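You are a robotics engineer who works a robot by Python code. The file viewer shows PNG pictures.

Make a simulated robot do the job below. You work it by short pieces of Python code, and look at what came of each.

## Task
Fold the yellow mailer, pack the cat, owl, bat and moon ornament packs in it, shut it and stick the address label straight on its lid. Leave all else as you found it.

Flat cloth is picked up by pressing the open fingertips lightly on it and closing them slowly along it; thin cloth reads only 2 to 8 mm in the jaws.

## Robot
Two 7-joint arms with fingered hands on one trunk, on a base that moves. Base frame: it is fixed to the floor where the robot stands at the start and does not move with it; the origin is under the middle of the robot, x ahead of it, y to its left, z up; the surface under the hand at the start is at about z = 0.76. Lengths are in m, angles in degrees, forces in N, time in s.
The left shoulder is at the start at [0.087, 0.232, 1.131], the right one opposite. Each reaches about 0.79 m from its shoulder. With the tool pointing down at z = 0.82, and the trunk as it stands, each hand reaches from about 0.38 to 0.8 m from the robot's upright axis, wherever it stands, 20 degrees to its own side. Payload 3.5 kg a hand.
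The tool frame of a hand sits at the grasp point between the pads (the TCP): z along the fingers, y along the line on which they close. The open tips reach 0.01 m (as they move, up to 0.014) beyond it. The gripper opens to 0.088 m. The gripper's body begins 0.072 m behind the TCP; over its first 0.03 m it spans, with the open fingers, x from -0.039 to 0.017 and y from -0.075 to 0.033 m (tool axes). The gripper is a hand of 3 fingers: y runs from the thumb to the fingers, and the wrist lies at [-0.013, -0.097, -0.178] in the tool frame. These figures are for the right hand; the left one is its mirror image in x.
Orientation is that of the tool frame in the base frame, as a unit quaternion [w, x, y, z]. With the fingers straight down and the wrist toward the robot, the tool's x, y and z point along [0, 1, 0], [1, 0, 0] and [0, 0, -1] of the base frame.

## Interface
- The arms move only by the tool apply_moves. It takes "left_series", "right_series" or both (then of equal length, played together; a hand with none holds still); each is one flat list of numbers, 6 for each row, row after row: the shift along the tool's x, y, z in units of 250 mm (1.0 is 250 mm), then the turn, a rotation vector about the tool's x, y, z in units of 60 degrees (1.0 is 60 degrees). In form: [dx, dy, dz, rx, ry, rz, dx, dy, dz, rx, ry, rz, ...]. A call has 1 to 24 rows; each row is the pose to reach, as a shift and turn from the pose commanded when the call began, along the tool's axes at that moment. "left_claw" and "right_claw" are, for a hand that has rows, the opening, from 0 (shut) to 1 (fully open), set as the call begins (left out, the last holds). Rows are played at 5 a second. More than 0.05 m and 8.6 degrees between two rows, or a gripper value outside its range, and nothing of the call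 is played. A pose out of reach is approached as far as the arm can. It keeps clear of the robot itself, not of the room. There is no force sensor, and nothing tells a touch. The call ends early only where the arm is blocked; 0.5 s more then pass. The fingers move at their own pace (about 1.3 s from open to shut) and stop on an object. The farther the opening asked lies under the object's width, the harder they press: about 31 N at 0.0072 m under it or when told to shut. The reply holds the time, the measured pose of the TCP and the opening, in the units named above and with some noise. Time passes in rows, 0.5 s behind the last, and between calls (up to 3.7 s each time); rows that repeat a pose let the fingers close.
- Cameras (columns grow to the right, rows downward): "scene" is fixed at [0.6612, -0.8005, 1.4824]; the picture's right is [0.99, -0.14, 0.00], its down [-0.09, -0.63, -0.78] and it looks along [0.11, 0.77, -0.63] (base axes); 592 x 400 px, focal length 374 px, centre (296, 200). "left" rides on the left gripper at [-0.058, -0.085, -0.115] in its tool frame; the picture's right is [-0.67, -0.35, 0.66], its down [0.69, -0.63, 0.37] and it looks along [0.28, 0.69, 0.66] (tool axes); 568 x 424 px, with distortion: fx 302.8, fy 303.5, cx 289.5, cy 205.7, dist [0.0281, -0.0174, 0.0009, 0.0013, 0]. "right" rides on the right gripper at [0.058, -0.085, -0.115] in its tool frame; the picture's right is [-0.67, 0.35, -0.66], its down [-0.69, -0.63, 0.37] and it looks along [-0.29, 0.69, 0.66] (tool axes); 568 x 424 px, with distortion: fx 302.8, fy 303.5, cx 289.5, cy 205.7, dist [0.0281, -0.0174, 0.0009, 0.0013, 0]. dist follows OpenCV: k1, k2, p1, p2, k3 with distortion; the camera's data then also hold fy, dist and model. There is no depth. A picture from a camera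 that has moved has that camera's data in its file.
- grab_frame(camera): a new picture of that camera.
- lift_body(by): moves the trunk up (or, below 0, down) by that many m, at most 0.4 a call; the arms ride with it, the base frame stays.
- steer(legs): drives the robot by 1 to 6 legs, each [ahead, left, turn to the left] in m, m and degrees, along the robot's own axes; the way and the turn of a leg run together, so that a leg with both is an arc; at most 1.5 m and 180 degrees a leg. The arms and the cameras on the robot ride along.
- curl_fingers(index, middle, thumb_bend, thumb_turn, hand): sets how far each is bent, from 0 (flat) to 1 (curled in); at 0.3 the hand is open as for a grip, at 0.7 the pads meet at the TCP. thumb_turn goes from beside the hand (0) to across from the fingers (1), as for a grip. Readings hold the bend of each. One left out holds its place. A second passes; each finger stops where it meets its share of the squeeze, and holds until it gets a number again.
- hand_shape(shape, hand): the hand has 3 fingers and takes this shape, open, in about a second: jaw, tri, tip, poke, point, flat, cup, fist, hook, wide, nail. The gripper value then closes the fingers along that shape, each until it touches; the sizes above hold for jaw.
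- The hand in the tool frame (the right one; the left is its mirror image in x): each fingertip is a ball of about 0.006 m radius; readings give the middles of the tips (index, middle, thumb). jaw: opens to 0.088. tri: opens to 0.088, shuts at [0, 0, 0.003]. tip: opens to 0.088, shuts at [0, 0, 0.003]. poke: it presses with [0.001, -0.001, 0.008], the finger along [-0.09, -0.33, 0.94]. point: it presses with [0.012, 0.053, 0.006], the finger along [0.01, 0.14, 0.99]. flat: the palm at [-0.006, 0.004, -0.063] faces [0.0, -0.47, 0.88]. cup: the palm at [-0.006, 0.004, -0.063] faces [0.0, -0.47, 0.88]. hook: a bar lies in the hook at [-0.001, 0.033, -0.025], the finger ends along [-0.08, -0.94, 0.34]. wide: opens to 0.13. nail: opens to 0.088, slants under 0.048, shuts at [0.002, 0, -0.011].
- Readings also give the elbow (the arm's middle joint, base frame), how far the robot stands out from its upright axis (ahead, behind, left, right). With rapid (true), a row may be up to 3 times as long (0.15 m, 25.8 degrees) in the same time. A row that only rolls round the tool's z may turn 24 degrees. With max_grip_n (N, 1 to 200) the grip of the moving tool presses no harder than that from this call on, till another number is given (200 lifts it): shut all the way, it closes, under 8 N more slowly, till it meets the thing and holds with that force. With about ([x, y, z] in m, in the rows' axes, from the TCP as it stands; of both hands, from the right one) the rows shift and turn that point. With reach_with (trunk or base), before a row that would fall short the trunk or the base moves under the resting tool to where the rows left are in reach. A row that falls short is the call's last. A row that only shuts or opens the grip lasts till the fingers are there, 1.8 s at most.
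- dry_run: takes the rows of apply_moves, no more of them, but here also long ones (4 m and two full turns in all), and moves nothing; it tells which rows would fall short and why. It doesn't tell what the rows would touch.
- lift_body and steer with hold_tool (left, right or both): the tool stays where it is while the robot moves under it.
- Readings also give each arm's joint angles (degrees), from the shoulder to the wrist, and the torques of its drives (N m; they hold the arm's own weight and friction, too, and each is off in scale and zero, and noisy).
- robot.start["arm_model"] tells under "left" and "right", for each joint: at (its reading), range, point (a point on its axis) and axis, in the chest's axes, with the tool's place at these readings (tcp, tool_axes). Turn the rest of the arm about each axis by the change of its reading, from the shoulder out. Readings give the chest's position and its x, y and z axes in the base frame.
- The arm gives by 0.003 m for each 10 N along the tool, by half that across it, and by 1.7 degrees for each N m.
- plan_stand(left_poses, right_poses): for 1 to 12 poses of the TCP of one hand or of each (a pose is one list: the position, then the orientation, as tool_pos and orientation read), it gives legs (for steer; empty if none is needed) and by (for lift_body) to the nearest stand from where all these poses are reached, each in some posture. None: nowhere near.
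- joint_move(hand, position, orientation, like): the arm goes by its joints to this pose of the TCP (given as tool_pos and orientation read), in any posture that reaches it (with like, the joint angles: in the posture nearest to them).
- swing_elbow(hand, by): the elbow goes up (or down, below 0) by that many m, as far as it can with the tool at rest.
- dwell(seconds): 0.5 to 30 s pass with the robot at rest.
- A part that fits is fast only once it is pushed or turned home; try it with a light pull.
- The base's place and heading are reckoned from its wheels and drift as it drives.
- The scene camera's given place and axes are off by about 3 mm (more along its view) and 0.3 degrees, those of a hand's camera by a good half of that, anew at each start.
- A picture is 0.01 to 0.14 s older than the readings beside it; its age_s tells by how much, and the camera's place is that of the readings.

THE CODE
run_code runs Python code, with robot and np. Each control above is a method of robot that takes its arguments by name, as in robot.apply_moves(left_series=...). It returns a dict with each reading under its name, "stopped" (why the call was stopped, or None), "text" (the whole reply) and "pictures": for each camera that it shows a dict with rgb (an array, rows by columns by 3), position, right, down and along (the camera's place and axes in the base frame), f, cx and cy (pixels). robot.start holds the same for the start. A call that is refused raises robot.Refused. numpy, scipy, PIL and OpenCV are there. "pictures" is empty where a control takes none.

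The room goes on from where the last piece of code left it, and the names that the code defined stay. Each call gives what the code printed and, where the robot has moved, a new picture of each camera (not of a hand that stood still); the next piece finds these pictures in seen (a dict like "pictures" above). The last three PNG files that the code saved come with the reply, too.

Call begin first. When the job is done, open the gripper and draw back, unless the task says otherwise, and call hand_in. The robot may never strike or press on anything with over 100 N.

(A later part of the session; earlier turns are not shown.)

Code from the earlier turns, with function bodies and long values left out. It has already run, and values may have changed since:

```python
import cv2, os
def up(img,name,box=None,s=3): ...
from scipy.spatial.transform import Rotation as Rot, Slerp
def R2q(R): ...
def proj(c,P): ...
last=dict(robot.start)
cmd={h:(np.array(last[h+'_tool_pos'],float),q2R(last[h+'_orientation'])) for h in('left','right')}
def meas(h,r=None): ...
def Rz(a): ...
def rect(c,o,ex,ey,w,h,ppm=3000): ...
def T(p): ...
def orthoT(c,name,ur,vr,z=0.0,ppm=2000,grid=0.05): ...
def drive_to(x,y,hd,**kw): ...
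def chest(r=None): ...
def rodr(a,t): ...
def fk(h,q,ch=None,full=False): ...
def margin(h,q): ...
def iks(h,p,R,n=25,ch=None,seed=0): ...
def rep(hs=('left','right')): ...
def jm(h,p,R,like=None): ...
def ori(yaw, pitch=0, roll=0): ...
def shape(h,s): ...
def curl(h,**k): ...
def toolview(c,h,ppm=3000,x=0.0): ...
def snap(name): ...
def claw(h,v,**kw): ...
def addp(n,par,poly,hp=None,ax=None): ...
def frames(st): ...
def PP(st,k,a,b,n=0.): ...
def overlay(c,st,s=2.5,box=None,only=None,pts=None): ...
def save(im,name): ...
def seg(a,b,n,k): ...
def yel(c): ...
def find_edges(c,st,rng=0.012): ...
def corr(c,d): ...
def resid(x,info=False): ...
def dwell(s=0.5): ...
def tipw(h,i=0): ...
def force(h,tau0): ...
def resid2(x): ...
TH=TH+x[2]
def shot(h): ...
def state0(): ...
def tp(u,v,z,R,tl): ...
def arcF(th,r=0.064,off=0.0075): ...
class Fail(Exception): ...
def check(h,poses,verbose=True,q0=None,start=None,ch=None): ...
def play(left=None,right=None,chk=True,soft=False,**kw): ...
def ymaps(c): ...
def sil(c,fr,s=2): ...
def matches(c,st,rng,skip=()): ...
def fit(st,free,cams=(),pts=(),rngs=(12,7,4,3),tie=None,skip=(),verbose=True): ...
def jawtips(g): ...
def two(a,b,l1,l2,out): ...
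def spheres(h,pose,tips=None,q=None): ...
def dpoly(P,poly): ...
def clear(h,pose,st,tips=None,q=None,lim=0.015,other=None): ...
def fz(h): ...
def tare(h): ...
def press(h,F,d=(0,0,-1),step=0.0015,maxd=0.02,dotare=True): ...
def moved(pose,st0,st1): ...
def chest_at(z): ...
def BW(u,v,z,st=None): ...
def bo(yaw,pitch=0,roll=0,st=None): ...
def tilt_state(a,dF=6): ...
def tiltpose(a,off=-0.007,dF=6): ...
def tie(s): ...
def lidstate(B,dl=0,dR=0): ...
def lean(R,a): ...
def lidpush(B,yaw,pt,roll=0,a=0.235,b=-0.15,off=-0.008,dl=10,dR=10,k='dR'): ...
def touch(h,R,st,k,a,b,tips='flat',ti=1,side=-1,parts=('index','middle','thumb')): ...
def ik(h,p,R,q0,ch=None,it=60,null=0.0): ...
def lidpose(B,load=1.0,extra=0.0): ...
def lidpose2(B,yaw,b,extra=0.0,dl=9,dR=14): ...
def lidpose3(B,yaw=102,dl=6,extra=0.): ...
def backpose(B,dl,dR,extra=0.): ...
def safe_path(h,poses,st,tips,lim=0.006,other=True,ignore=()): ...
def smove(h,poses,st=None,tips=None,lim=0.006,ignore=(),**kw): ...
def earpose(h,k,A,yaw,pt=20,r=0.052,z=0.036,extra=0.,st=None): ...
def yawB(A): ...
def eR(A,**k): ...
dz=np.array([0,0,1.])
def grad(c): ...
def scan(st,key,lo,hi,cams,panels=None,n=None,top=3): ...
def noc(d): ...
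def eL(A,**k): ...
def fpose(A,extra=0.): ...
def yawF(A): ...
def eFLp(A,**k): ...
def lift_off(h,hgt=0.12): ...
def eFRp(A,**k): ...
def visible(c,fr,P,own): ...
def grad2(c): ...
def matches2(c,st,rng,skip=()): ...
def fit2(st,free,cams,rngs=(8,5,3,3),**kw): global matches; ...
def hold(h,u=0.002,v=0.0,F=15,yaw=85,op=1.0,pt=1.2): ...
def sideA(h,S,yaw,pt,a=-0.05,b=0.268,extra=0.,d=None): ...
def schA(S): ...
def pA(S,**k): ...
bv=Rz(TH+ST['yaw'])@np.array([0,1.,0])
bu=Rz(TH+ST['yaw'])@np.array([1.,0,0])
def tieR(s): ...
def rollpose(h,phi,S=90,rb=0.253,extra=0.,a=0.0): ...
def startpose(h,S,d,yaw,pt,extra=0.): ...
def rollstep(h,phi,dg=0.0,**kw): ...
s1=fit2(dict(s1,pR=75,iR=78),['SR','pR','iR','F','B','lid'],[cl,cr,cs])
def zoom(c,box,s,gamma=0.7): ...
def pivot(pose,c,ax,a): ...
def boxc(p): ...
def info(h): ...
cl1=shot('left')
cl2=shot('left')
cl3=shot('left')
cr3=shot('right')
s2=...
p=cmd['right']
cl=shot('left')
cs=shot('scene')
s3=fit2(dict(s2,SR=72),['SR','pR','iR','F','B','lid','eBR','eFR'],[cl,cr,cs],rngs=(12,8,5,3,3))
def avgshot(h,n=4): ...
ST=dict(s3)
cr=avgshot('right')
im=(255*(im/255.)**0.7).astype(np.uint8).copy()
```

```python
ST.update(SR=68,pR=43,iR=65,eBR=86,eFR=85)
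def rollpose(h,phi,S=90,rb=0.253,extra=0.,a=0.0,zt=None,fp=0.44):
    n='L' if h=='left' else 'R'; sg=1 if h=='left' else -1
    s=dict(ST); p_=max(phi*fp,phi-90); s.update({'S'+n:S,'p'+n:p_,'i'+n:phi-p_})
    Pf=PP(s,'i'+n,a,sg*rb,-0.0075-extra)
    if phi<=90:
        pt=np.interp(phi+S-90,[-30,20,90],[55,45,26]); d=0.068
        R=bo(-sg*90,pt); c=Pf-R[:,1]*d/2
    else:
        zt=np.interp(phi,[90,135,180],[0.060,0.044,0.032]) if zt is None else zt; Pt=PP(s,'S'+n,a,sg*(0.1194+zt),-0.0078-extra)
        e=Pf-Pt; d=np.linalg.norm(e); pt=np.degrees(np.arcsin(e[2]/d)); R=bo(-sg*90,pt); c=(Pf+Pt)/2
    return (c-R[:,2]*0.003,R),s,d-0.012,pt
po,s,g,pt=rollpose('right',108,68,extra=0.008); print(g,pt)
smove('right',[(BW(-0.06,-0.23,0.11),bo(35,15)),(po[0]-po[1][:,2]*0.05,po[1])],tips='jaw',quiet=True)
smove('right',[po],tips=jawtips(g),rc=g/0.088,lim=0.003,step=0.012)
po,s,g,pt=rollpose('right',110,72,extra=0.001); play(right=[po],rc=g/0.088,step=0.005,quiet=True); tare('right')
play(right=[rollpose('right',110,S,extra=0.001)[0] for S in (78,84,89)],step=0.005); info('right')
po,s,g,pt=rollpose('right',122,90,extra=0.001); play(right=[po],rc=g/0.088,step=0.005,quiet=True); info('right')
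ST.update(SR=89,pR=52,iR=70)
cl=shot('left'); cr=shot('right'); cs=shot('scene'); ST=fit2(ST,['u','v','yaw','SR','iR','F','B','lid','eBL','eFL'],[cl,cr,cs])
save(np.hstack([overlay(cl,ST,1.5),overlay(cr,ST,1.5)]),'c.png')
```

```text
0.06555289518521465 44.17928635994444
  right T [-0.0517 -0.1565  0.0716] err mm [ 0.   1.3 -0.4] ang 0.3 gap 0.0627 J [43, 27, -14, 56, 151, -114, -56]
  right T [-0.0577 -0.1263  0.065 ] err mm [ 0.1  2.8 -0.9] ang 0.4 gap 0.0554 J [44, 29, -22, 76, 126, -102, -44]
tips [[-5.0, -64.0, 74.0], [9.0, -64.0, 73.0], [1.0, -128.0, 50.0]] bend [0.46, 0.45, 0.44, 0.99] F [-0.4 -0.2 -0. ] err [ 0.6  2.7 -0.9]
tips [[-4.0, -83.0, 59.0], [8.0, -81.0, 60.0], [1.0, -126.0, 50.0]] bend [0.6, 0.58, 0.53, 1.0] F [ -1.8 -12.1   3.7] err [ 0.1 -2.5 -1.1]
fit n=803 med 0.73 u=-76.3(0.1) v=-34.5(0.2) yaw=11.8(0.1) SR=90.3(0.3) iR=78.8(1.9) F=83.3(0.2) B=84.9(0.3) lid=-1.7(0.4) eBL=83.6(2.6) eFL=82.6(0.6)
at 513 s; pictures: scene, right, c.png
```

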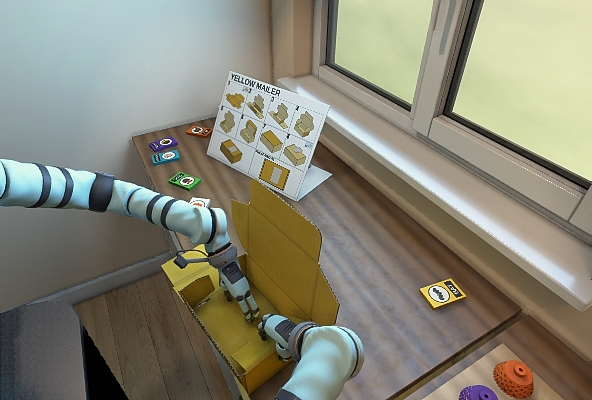

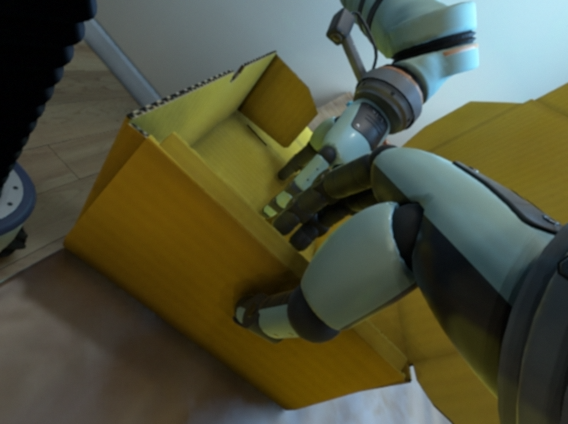

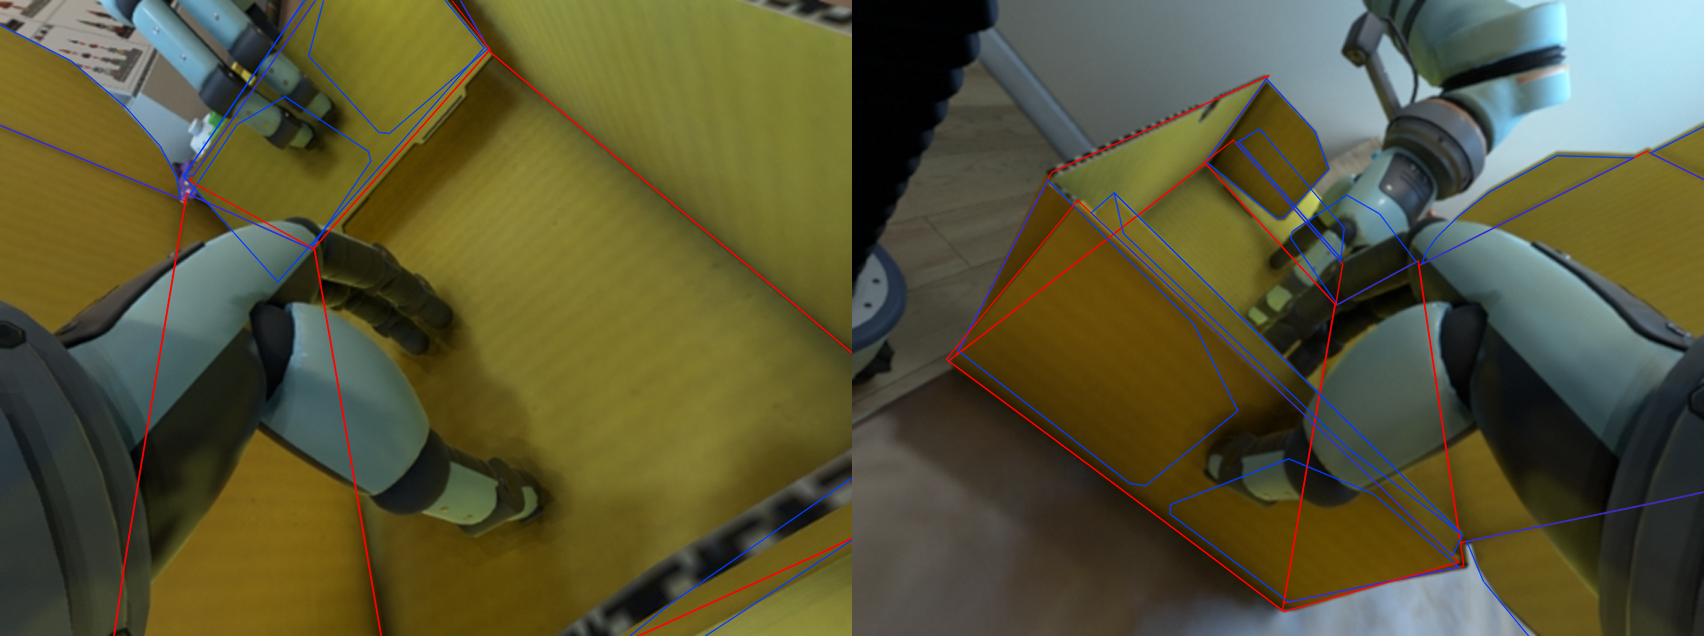

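```python
p=cmd['right']; play(right=[(p[0]-0.004*bv,p[1])],quiet=True); info('right')
lift_off('left',0.13)
smove('left',[(BW(-0.06,0.16,0.14),bo(-70,10))],tips=jawtips(0.06),quiet=True)
shape('left','point'); dwell(0.5); info('right')
def fpush(A,extra=0.,v=0.035):
    s=dict(ST,F=A); po,nd,who,at=touch('left',bo(-55,15),s,'F',-0.136,v,tips='point',ti=0); return (po[0]-frames(s)['F'][0][:,2]*extra,po[1])
p0=fpush(ST['F'],0.008)
smove('left',[(p0[0]+0.06*dz+0.05*bv-0.015*bu,p0[1]),(p0[0]-0.01*bu,p0[1]),p0],tips='point',lim=0.003,step=0.02)
tare('left')
for A in (83,85,87,89,91):
    play(left=[fpush(A)],step=0.004,quiet=True); print(A,'L',(Rz(-ST['yaw'])@fz('left')).round(1),end=' '); info('right')
cl=shot('left'); cr=shot('right'); cs=shot('scene'); s1=fit2(dict(ST,F=88),['u','v','yaw','SR','iR','F','B','lid'],[cl,cr,cs])
save(np.hstack([overlay(cl,s1,1.5),overlay(cr,s1,1.5)]),'c.png')
```

```text
tips [[-6.0, -73.0, 60.0], [7.0, -73.0, 61.0], [-1.0, -125.0, 48.0]] bend [0.53, 0.53, 0.52, 1.0] F [-1.5 -1.   1.7] err [-0.1  2.5 -0.9]
left point [0.28, 0.98, 0.98, 0.59] [[-0.011, 0.0544, -0.0016], [0.0079, -0.0062, -0.0468], [-0.016, 0.0281, -0.0229]] 0.0001
tips [[-5.0, -74.0, 59.0], [9.0, -73.0, 60.0], [0.0, -125.0, 47.0]] bend [0.53, 0.53, 0.51, 1.0] F [-0.4 -0.4  0.5] err [ 1.6  1.8 -1.6]
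check left min margin 1 at [ 19.  56. -34. 143.  54. -70.  43.] max err 0.0843 end [ 14.  38. -45. 135.  31. -69.  43.]
Traceback (most recent call last):
  File "code85", line 9, in <module>
    smove('left',[(p0[0]+0.06*dz+0.05*bv-0.015*bu,p0[1]),(p0[0]-0.01*bu,p0[1]),p0],tips='point',lim=0.003,step=0.02)
    ~~~~~^^^^^^^^^^^^^^^^^^^^^^^^^^^^^^^^^^^^^^^^^^^^^^^^^^^^^^^^^^^^^^^^^^^^^^^^^^^^^^^^^^^^^^^^^^^^^^^^^^^^^^^^^^^
  File "code48", line 12, in smove
    safe_path(h,poses,st or ST,tips,lim,ignore=ignore); return play(**{h:poses},**kw)
                                                               ~~~~^^^^^^^^^^^^^^^^^^
  File "code24", line 20, in play
    if not ok: check(h,[(np.asarray(p,float),R) for p,R in v]); raise Fail('pre-check '+h)
                                                                ^^^^^^^^^^^^^^^^^^^^^^^^^^
Fail: pre-check left
at 520 s; pictures: scene, left
```

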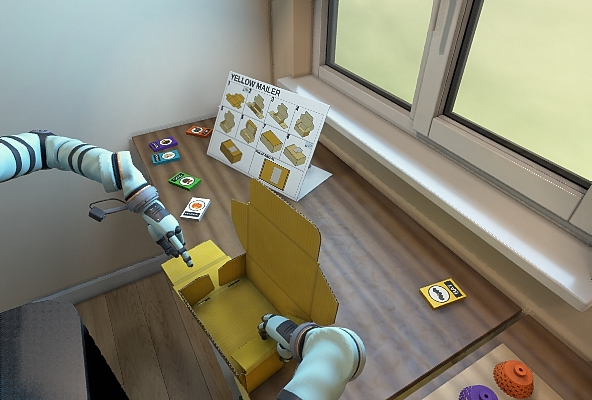

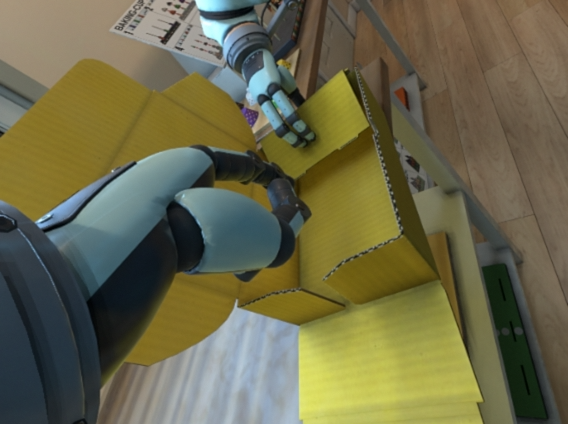

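```python
def fpush(A,extra=0.,v=0.0):
    s=dict(ST,F=A); po,nd,who,at=touch('left',bo(-76,28),s,'F',-0.136,v,tips='point',ti=0); return (po[0]-frames(s)['F'][0][:,2]*extra,po[1])
p0=fpush(ST['F'],0.008)
ap=[(p0[0]+0.075*dz+0.03*bv+0.02*bu,p0[1]),(p0[0]+0.04*dz-0.008*bu,p0[1]),(p0[0]-0.006*bu,p0[1]),p0]
check('left',ap)
smove('left',ap,tips='point',lim=0.003,step=0.02)
tare('left')
for A in (83,85,87,89,91):
    play(left=[fpush(A)],step=0.004,quiet=True); print(A,'L',(Rz(-ST['yaw'])@fz('left')).round(1),end=' '); info('right')
cl=shot('left'); cr=shot('right'); cs=shot('scene'); s1=fit2(dict(ST,F=88),['u','v','yaw','SR','iR','F','B','lid'],[cl,cr,cs])
save(np.hstack([overlay(cl,s1,1.5),overlay(cr,s1,1.5)]),'c.png')
```

```text
check left min margin 9 at [ 26.  60. -32. 135.  74. -57.  19.] max err 0.0000 end [ 17.  40. -44. 122.  54. -37.  -3.]
  left T [-0.1931 -0.0098  0.0303] err mm [ 0.4  0.6 -0.7] ang 0.2 gap 0.0805 J [16, 39, -43, 122, 54, -38, -3]
83 L [-0.8  0.5  0.3] tips [[-5.0, -74.0, 59.0], [9.0, -74.0, 60.0], [0.0, -125.0, 47.0]] bend [0.53, 0.53, 0.51, 1.0] F [-0.3 -0.2  0.6] err [ 1.6  1.4 -1.6]
85 L [-2.2  1.9  0.4] tips [[-5.0, -74.0, 59.0], [9.0, -74.0, 60.0], [0.0, -125.0, 47.0]] bend [0.53, 0.53, 0.51, 1.0] F [-0.6 -0.3  0.5] err [ 1.5  1.5 -1.6]
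87 L [-2.2  2.6  1.2] tips [[-5.0, -74.0, 59.0], [9.0, -73.0, 60.0], [0.0, -125.0, 47.0]] bend [0.53, 0.53, 0.51, 1.0] F [0.  0.2 0.4] err [ 1.6  1.6 -1.6]
89 L [-3.8  3.4  1.6] tips [[-5.0, -74.0, 59.0], [9.0, -73.0, 60.0], [0.0, -125.0, 47.0]] bend [0.53, 0.53, 0.51, 1.0] F [-1.1 -0.4  1.1] err [ 1.5  1.6 -1.6]
91 L [-3.8  5.6  2.3] tips [[-5.0, -74.0, 59.0], [9.0, -73.0, 60.0], [0.0, -125.0, 47.0]] bend [0.53, 0.53, 0.51, 1.0] F [-0.9 -0.1  1. ] err [ 1.6  1.6 -1.6]
fit n=737 med 0.79 u=-76.3(0.1) v=-33.3(0.3) yaw=10.9(0.1) SR=88.3(0.4) iR=85.1(1.4) F=91.0(0.2) B=85.8(0.4) lid=-3.1(0.6)
at 526 s; pictures: scene, left, c.png
```

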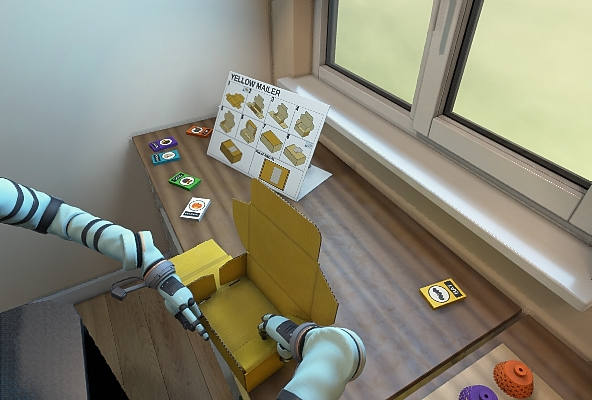

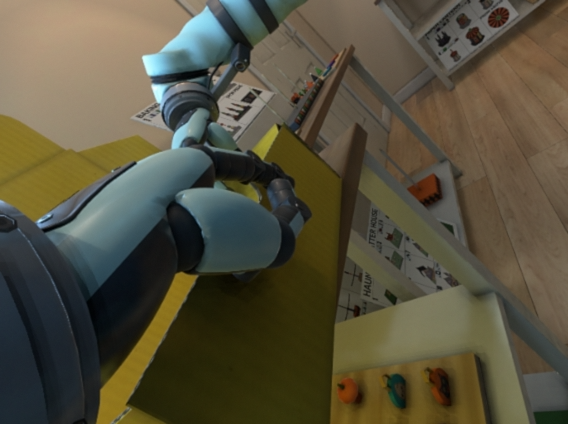

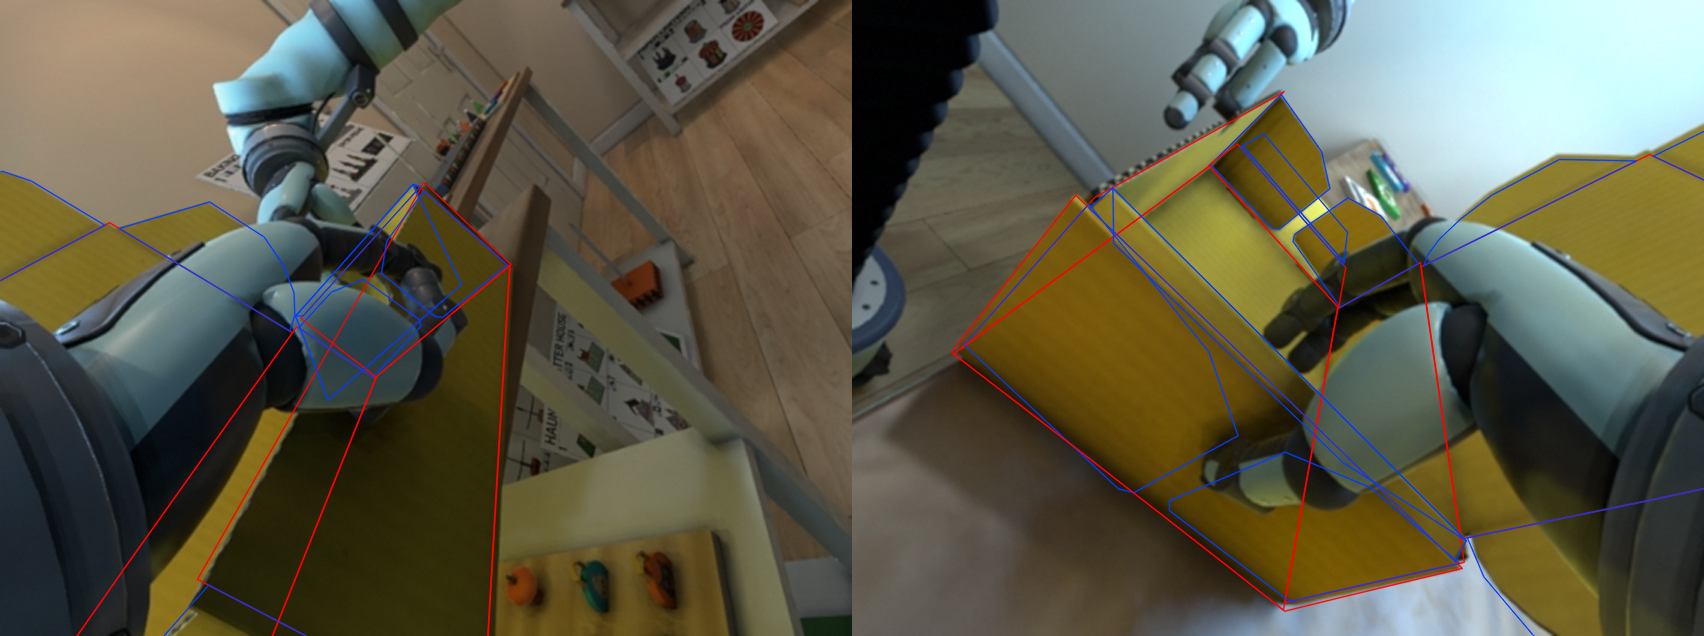

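```python
ST.update(u=s1['u'],v=s1['v'],yaw=11.2,F=90,B=85.5,lid=-3)
bv=Rz(TH+ST['yaw'])@np.array([0,1.,0]); bu=Rz(TH+ST['yaw'])@np.array([1.,0,0])
play(left=[fpush(89.5)],quiet=True)
def rollstep(h,phi,dg=0.0,sh=0.0015,**kw):
    po,s,g,pt=rollpose(h,phi); sg=1 if h=='left' else -1; po=(po[0]+sg*sh*bv,po[1])
    play(**{h:[po],h[0]+'c':float(np.clip((g+dg)/0.088,0,1))},step=0.005,quiet=True,**kw); dwell(0.5)
    print(phi,'want %.3f'%g,'gap',last[h+'_finger_gap'],end=' '); info(h); return last[h+'_finger_gap']-g
for f in (135,148,160):
    if rollstep('right',f)>0.007: break
cl=shot('left'); cr=shot('right'); cs=shot('scene')
save(zoom(cr,(40,40,460,424),2.5),'a.png')
```

```text
135 want 0.042 gap 0.0425 tips [[-4.0, -76.0, 50.0], [10.0, -75.0, 50.0], [0.0, -129.0, 41.0]] bend [0.52, 0.52, 0.5, 1.0] F [-2.1  0.3  1.8] err [ 1.   1.3 -2.1]
148 want 0.034 gap 0.0292 tips [[-5.0, -84.0, 40.0], [10.0, -84.0, 41.0], [1.0, -124.0, 38.0]] bend [0.57, 0.57, 0.56, 1.0] F [-1.9 -0.3  1.5] err [ 0.6  1.8 -2.5]
160 want 0.026 gap 0.0191 tips [[-4.0, -92.0, 36.0], [9.0, -92.0, 36.0], [-0.0, -123.0, 37.0]] bend [0.62, 0.62, 0.61, 1.0] F [-2.9 -0.2  2.4] err [ 0.2  2.2 -1. ]
at 532 s; pictures: scene, right, a.png
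```

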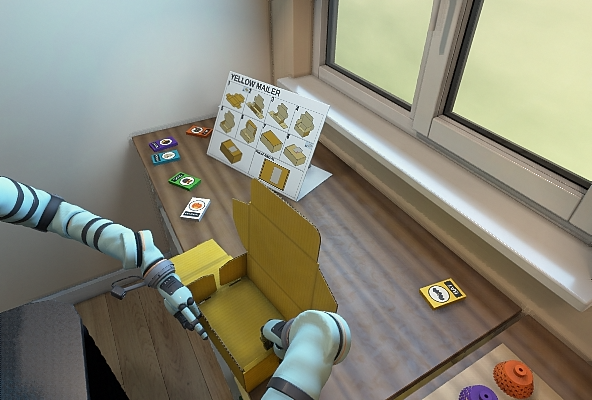

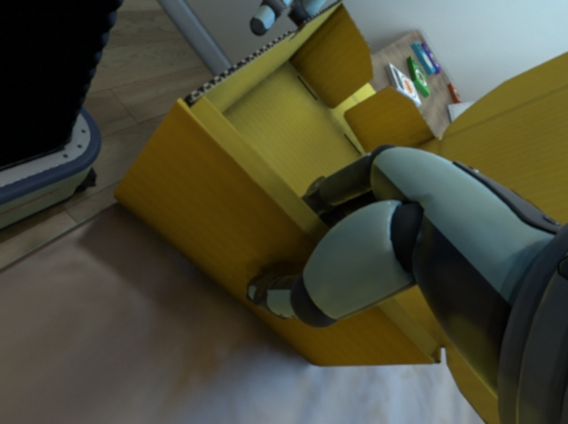

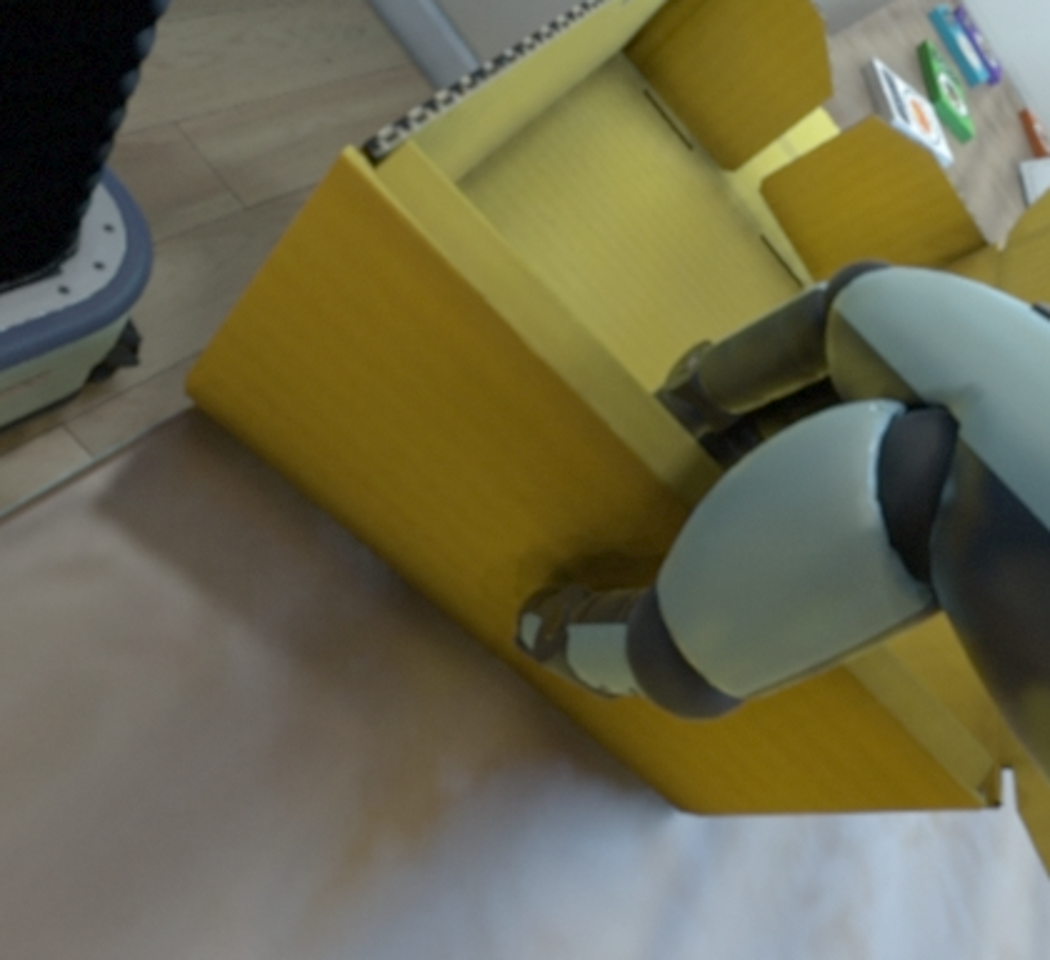

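```python
import inspect
rollstep('right',172)
rollstep('right',180)
c=shot('scene'); l=shot('left'); r=shot('right')
save('a',zoom(c,(150,130,450,330),4)) if False else None
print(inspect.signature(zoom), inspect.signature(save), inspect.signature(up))
```

```text
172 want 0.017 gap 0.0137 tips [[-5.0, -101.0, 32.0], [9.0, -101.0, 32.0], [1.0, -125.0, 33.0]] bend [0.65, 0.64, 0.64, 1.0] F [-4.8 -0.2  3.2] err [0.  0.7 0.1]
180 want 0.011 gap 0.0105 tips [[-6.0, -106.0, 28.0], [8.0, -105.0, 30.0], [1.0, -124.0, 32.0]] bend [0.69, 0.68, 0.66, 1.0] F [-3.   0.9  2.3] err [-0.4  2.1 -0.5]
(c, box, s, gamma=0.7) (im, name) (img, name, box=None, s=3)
at 534 s; pictures: scene, right
```

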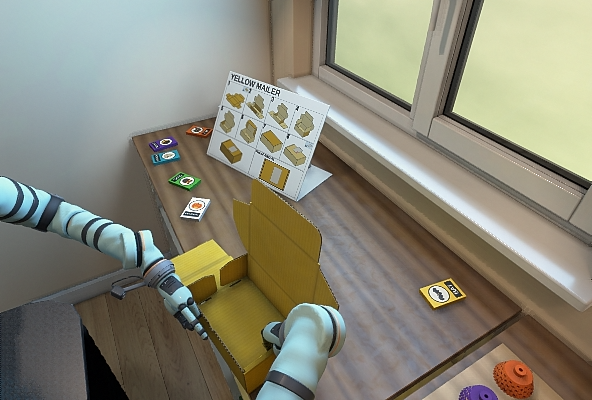

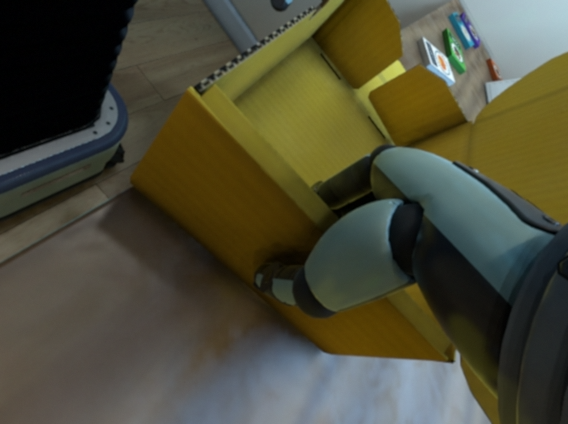

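```python
play(right=[cmd['right']]*3,rc=0.0,max_grip_n=30,quiet=True); dwell(1.0)
print(last['right_finger_gap']); info('right')
l=shot('left'); save(zoom(l,(0,0,568,424),2.5),'a')
```

```text
0.0076
tips [[-6.0, -108.0, 30.0], [10.0, -108.0, 29.0], [1.0, -123.0, 32.0]] bend [0.7, 0.69, 0.66, 1.0] F [-4.4 -0.2  3.4] err [-0.1  1.9 -0.9]
Traceback (most recent call last):
  File "code90", line 3, in <module>
    l=shot('left'); save(zoom(l,(0,0,568,424),2.5),'a')
                    ~~~~^^^^^^^^^^^^^^^^^^^^^^^^^^^^^^^
  File "code19", line 42, in save
    def save(im,name): Image.fromarray(np.ascontiguousarray(im)).save(name)
                       ~~~~~~~~~~~~~~~~~~~~~~~~~~~~~~~~~~~~~~~~~~~~~~^^^^^^
ValueError: unknown file extension:
at 536 s; pictures: scene
```

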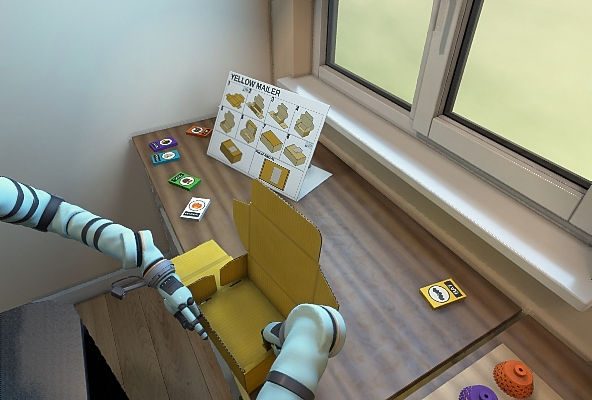

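```python
l=shot('left'); save(zoom(l,(0,0,568,424),2.5),'a.png')
r=shot('right'); save(zoom(r,(100,0,568,424),2.5),'b.png')
```

```text
at 536 s; pictures: a.png, b.png
```

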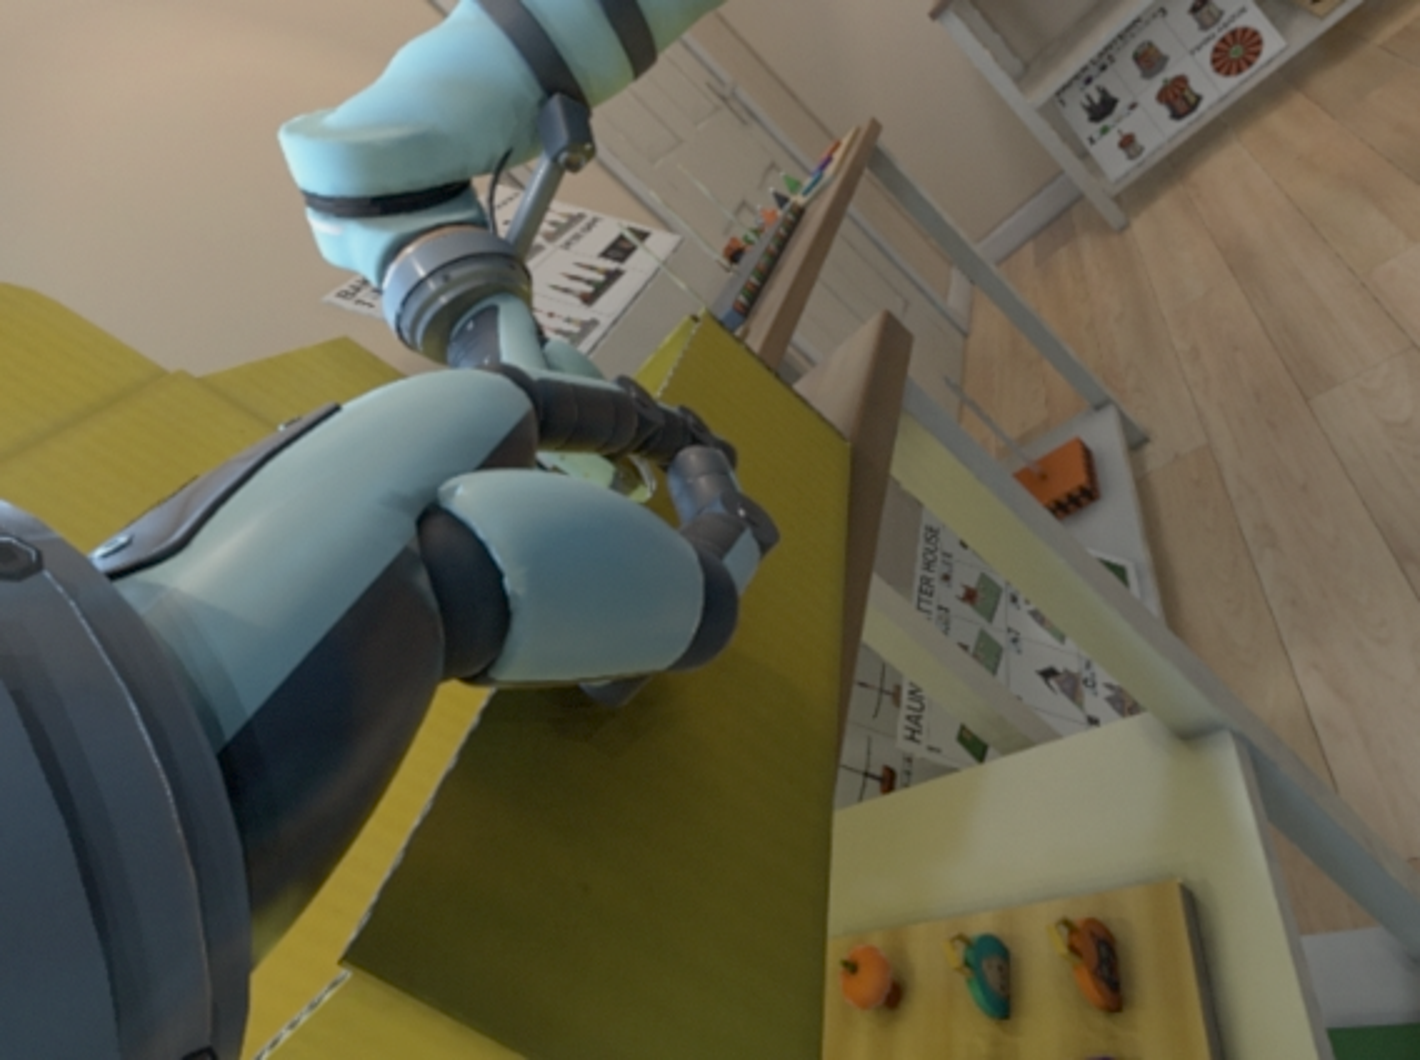

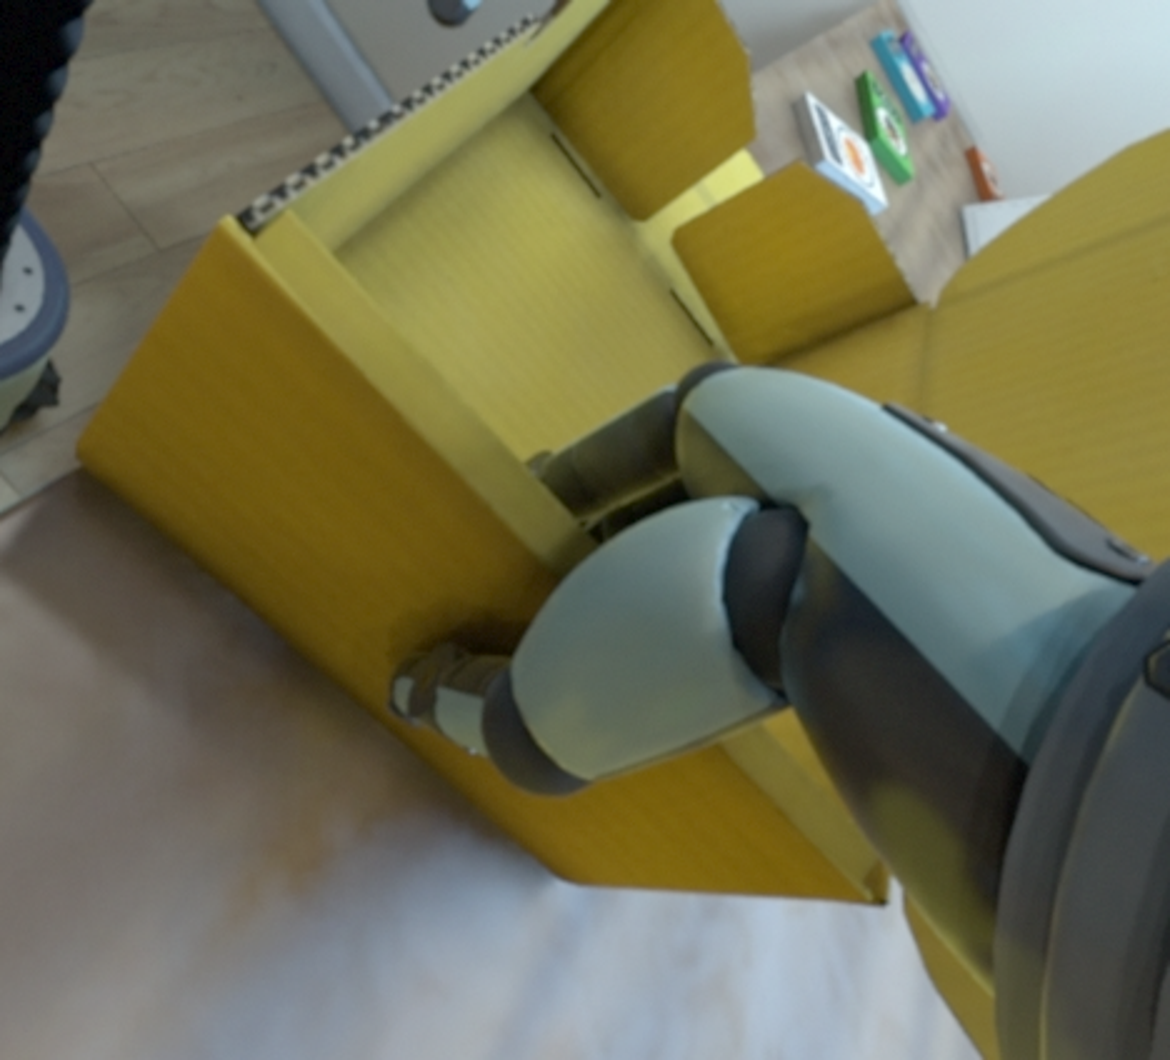

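```python
ST.update(SR=90,pR=90,iR=90)
for g in (0.02,0.04):
    play(right=[cmd['right']]*3,rc=g/0.088,quiet=True); dwell(0.5); print(last['right_finger_gap']); info('right')
r=shot('right'); save(zoom(r,(100,0,568,424),2.5),'b.png')
```

```text
0.018
tips [[-4.0, -104.0, 27.0], [11.0, -102.0, 27.0], [1.0, -126.0, 31.0]] bend [0.64, 0.62, 0.64, 1.0] F [-3.8 -0.8  1.2] err [ 1.7  0.6 -2.1]
0.0398
tips [[-4.0, -90.0, 26.0], [11.0, -91.0, 26.0], [2.0, -142.0, 32.0]] bend [0.52, 0.51, 0.51, 1.0] F [-3.5  0.   1.5] err [ 1.6  0.7 -1.9]
at 541 s; pictures: scene, right, b.png
```

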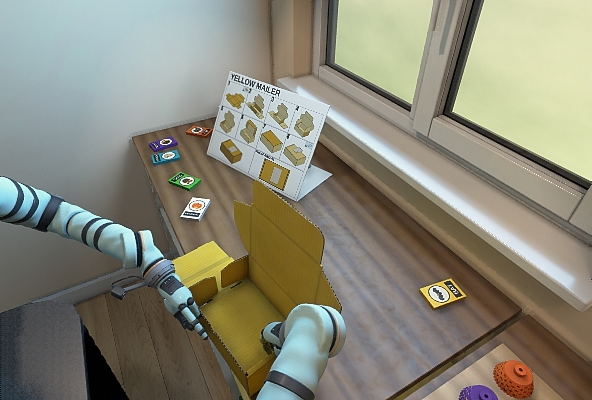

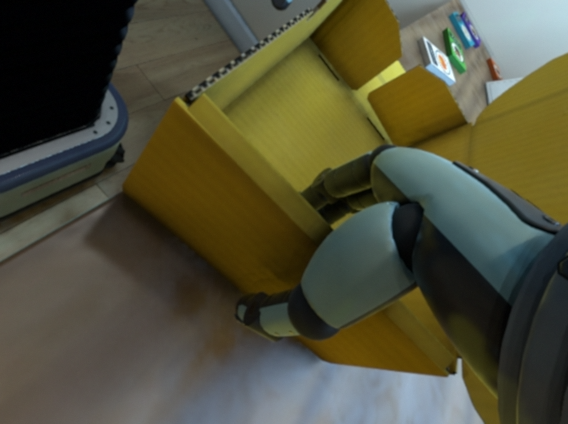

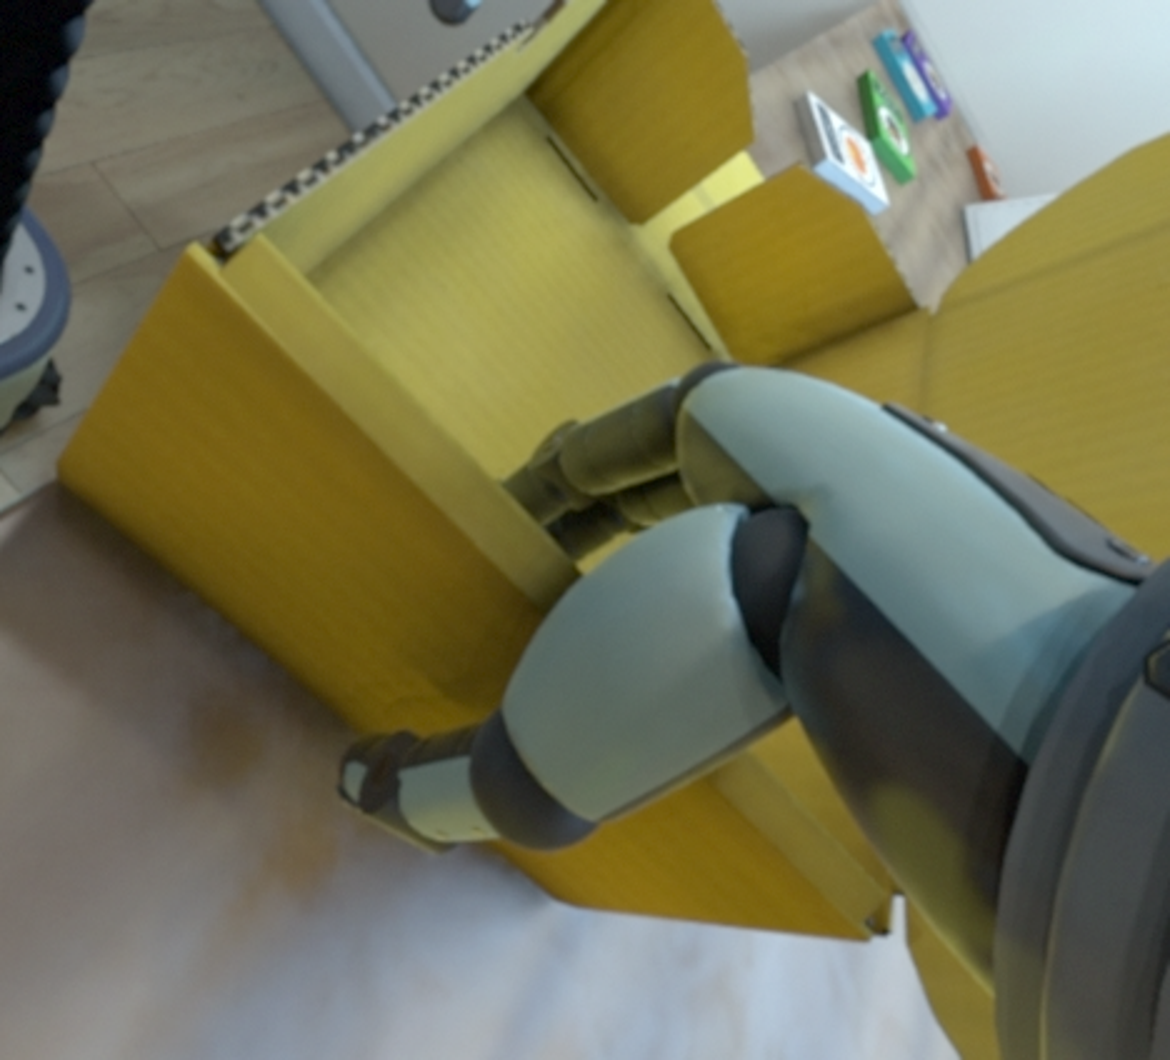

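```python
p,R=cmd['left']; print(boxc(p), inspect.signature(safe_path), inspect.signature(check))
path=[(p-0.03*bu,R),(p-0.03*bu+0.10*dz,R),(BW(-0.10,0.02,0.20),bo(-70,20))]
for po in path: print(boxc(po[0]))
safe_path('left',path[1:],ST,'point',-1)
print(check('left',path))
print(boxc(last['right_elbow']) if 'right_elbow' in last else last.keys())
```

```text
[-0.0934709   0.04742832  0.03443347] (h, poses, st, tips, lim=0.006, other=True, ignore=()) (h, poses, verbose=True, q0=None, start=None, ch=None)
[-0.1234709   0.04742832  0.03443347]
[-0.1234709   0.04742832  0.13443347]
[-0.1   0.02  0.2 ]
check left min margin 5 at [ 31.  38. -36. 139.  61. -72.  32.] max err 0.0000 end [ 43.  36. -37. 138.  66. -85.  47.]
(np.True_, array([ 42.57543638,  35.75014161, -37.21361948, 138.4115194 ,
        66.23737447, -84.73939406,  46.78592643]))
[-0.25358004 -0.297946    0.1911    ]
at 541 s; pictures: none, as the robot has not moved
```

```python
l=shot('left'); p,R=meas('left')
CAMT={}
for h in('left','right'):
    c=shot(h); p,R=meas(h)
    CAMT[h]=dict(c=c,pos=R.T@(np.array(c['position'])-p),ax=[R.T@np.array(c[k]) for k in('right','down','along')])
def vcam(h,p,R):
    c=dict(CAMT[h]['c']); c['position']=p+R@CAMT[h]['pos']
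    for k,a in zip(('right','down','along'),CAMT[h]['ax']): c[k]=R@a
    return c
pts=np.array([BW(-0.07,-0.111,0),BW(0.07,-0.111,0),BW(-0.07,-0.111,0.078),BW(0.07,-0.111,0.078)])
for uvz,ang in [((-0.10,0.02,0.20),(-70,20)),((-0.06,0.05,0.20),(-60,10)),((-0.03,0.06,0.20),(-60,10)),((-0.03,0.06,0.20),(-45,10)),((-0.03,0.06,0.18),(-60,0))]:
    P=BW(*uvz);Rr=bo(*ang); c=vcam('left',P,Rr); print(uvz,ang,boxc(c['position']).round(3),proj(c,pts).round(0).tolist())
```

```text
(-0.1, 0.02, 0.2) (-70, 20) [-0.196  0.112  0.281] [[424.0, 266.0], [331.0, 303.0], [381.0, 229.0], [290.0, 277.0]]
(-0.06, 0.05, 0.2) (-60, 10) [-0.162  0.111  0.3  ] [[447.0, 194.0], [345.0, 228.0], [413.0, 155.0], [308.0, 201.0]]
(-0.03, 0.06, 0.2) (-60, 10) [-0.132  0.121  0.3  ] [[475.0, 177.0], [363.0, 215.0], [443.0, 134.0], [327.0, 187.0]]
(-0.03, 0.06, 0.2) (-45, 10) [-0.144  0.092  0.3  ] [[529.0, 173.0], [394.0, 192.0], [501.0, 123.0], [360.0, 159.0]]
(-0.03, 0.06, 0.18) (-60, 0) [-0.123  0.104  0.297] [[439.0, 142.0], [330.0, 184.0], [411.0, 98.0], [292.0, 157.0]]
at 541 s; pictures: none, as the robot has not moved
```

```python
p,R=cmd['left']
play(left=[(p-0.02*bu,R)],step=0.008,quiet=True)
ST['F']=87
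smove('left',[(p-0.03*bu+0.10*dz,R),(BW(-0.09,0.06,0.19),bo(-70,20)),(BW(-0.04,0.07,0.19),bo(-60,10))],tips='point',quiet=True)
l=avgshot('left') if False else shot('left'); save(zoom(l,(280,80,520,260),6),'a.png'); save(overlay(l,ST,6,(280,80,520,260)),'b.png')
```

```text
Traceback (most recent call last):
  File "code95", line 2, in <module>
    play(left=[(p-0.02*bu,R)],step=0.008,quiet=True)
    ~~~~^^^^^^^^^^^^^^^^^^^^^^^^^^^^^^^^^^^^^^^^^^^^
  File "code24", line 19, in play
    ok,_=check(h,[(np.asarray(p,float),R) for p,R in v],verbose=False)
         ~~~~~^^^^^^^^^^^^^^^^^^^^^^^^^^^^^^^^^^^^^^^^^^^^^^^^^^^^^^^^
  File "code24", line 7, in check
    ex=expand({h:poses},0.04,8)[h]; cmd[h]=sv
       ~~~~~~^^^^^^^^^^^^^^^^^^
  File "code3", line 31, in expand
    k=max(k,int(np.ceil(np.linalg.norm(w[0]-cur[h][0])/step-1e-9)),int(np.ceil(ang(cur[h][1],w[1])/dang-1e-9)))
                                                                               ~~~^^^^^^^^^^^^^^^^
TypeError: 'tuple' object is not callable
at 541 s; pictures: none, as the robot has not moved
```

```python
def ang(A,B): return np.degrees(np.linalg.norm(Rot.from_matrix(A.T@B).as_rotvec()))
import types
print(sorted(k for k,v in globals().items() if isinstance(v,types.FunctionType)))
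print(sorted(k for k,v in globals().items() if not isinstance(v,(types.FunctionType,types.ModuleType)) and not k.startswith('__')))
p,R=cmd['left']
play(left=[(p-0.02*bu,R)],step=0.008,quiet=True)
ST['F']=87
smove('left',[(p-0.03*bu+0.10*dz,R),(BW(-0.09,0.06,0.19),bo(-70,20)),(BW(-0.04,0.07,0.19),bo(-60,10))],tips='point',quiet=True)
l=shot('left'); save(zoom(l,(280,80,520,260),6),'a.png'); save(overlay(l,ST,6,(280,80,520,260)),'b.png')
```

```text
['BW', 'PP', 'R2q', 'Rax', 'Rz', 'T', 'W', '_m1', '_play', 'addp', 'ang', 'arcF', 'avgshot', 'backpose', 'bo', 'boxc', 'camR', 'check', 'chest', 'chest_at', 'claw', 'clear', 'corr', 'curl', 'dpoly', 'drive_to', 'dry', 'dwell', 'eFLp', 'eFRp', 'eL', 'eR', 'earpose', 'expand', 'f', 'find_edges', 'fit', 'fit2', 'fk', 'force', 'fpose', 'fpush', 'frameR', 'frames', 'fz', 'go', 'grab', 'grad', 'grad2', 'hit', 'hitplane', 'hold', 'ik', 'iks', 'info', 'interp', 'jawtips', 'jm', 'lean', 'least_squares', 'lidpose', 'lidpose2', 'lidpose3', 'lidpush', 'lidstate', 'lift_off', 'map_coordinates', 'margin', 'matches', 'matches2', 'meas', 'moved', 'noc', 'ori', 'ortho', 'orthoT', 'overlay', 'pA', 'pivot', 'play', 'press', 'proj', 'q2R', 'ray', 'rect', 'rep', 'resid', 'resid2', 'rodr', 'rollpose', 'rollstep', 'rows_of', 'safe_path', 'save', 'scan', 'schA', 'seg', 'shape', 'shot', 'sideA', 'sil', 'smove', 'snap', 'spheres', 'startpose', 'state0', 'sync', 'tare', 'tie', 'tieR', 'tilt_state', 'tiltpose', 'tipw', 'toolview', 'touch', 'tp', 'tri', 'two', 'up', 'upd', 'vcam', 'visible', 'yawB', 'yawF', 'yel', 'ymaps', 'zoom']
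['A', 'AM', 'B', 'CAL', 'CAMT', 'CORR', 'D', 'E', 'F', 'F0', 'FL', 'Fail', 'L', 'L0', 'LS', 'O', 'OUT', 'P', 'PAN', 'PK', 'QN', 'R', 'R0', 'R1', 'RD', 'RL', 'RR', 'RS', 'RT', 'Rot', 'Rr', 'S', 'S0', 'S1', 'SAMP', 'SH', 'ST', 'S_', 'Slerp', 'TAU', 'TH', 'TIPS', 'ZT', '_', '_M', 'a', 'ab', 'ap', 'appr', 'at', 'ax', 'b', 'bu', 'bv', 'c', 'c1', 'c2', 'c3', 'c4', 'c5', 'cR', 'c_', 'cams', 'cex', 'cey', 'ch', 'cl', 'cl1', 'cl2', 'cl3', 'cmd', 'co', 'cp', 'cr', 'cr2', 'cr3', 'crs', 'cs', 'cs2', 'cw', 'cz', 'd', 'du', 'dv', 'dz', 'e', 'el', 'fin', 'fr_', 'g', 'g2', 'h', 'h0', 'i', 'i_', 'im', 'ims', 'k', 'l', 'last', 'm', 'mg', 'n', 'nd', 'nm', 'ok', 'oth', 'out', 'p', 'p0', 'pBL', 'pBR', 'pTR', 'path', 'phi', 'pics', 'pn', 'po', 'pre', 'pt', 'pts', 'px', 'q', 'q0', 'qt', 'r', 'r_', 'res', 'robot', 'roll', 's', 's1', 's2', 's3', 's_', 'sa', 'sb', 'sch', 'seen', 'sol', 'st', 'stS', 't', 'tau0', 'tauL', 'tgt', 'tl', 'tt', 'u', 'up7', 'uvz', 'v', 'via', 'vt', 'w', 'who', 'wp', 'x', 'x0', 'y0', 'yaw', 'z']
at 545 s; pictures: scene, left, a.png, b.png
```

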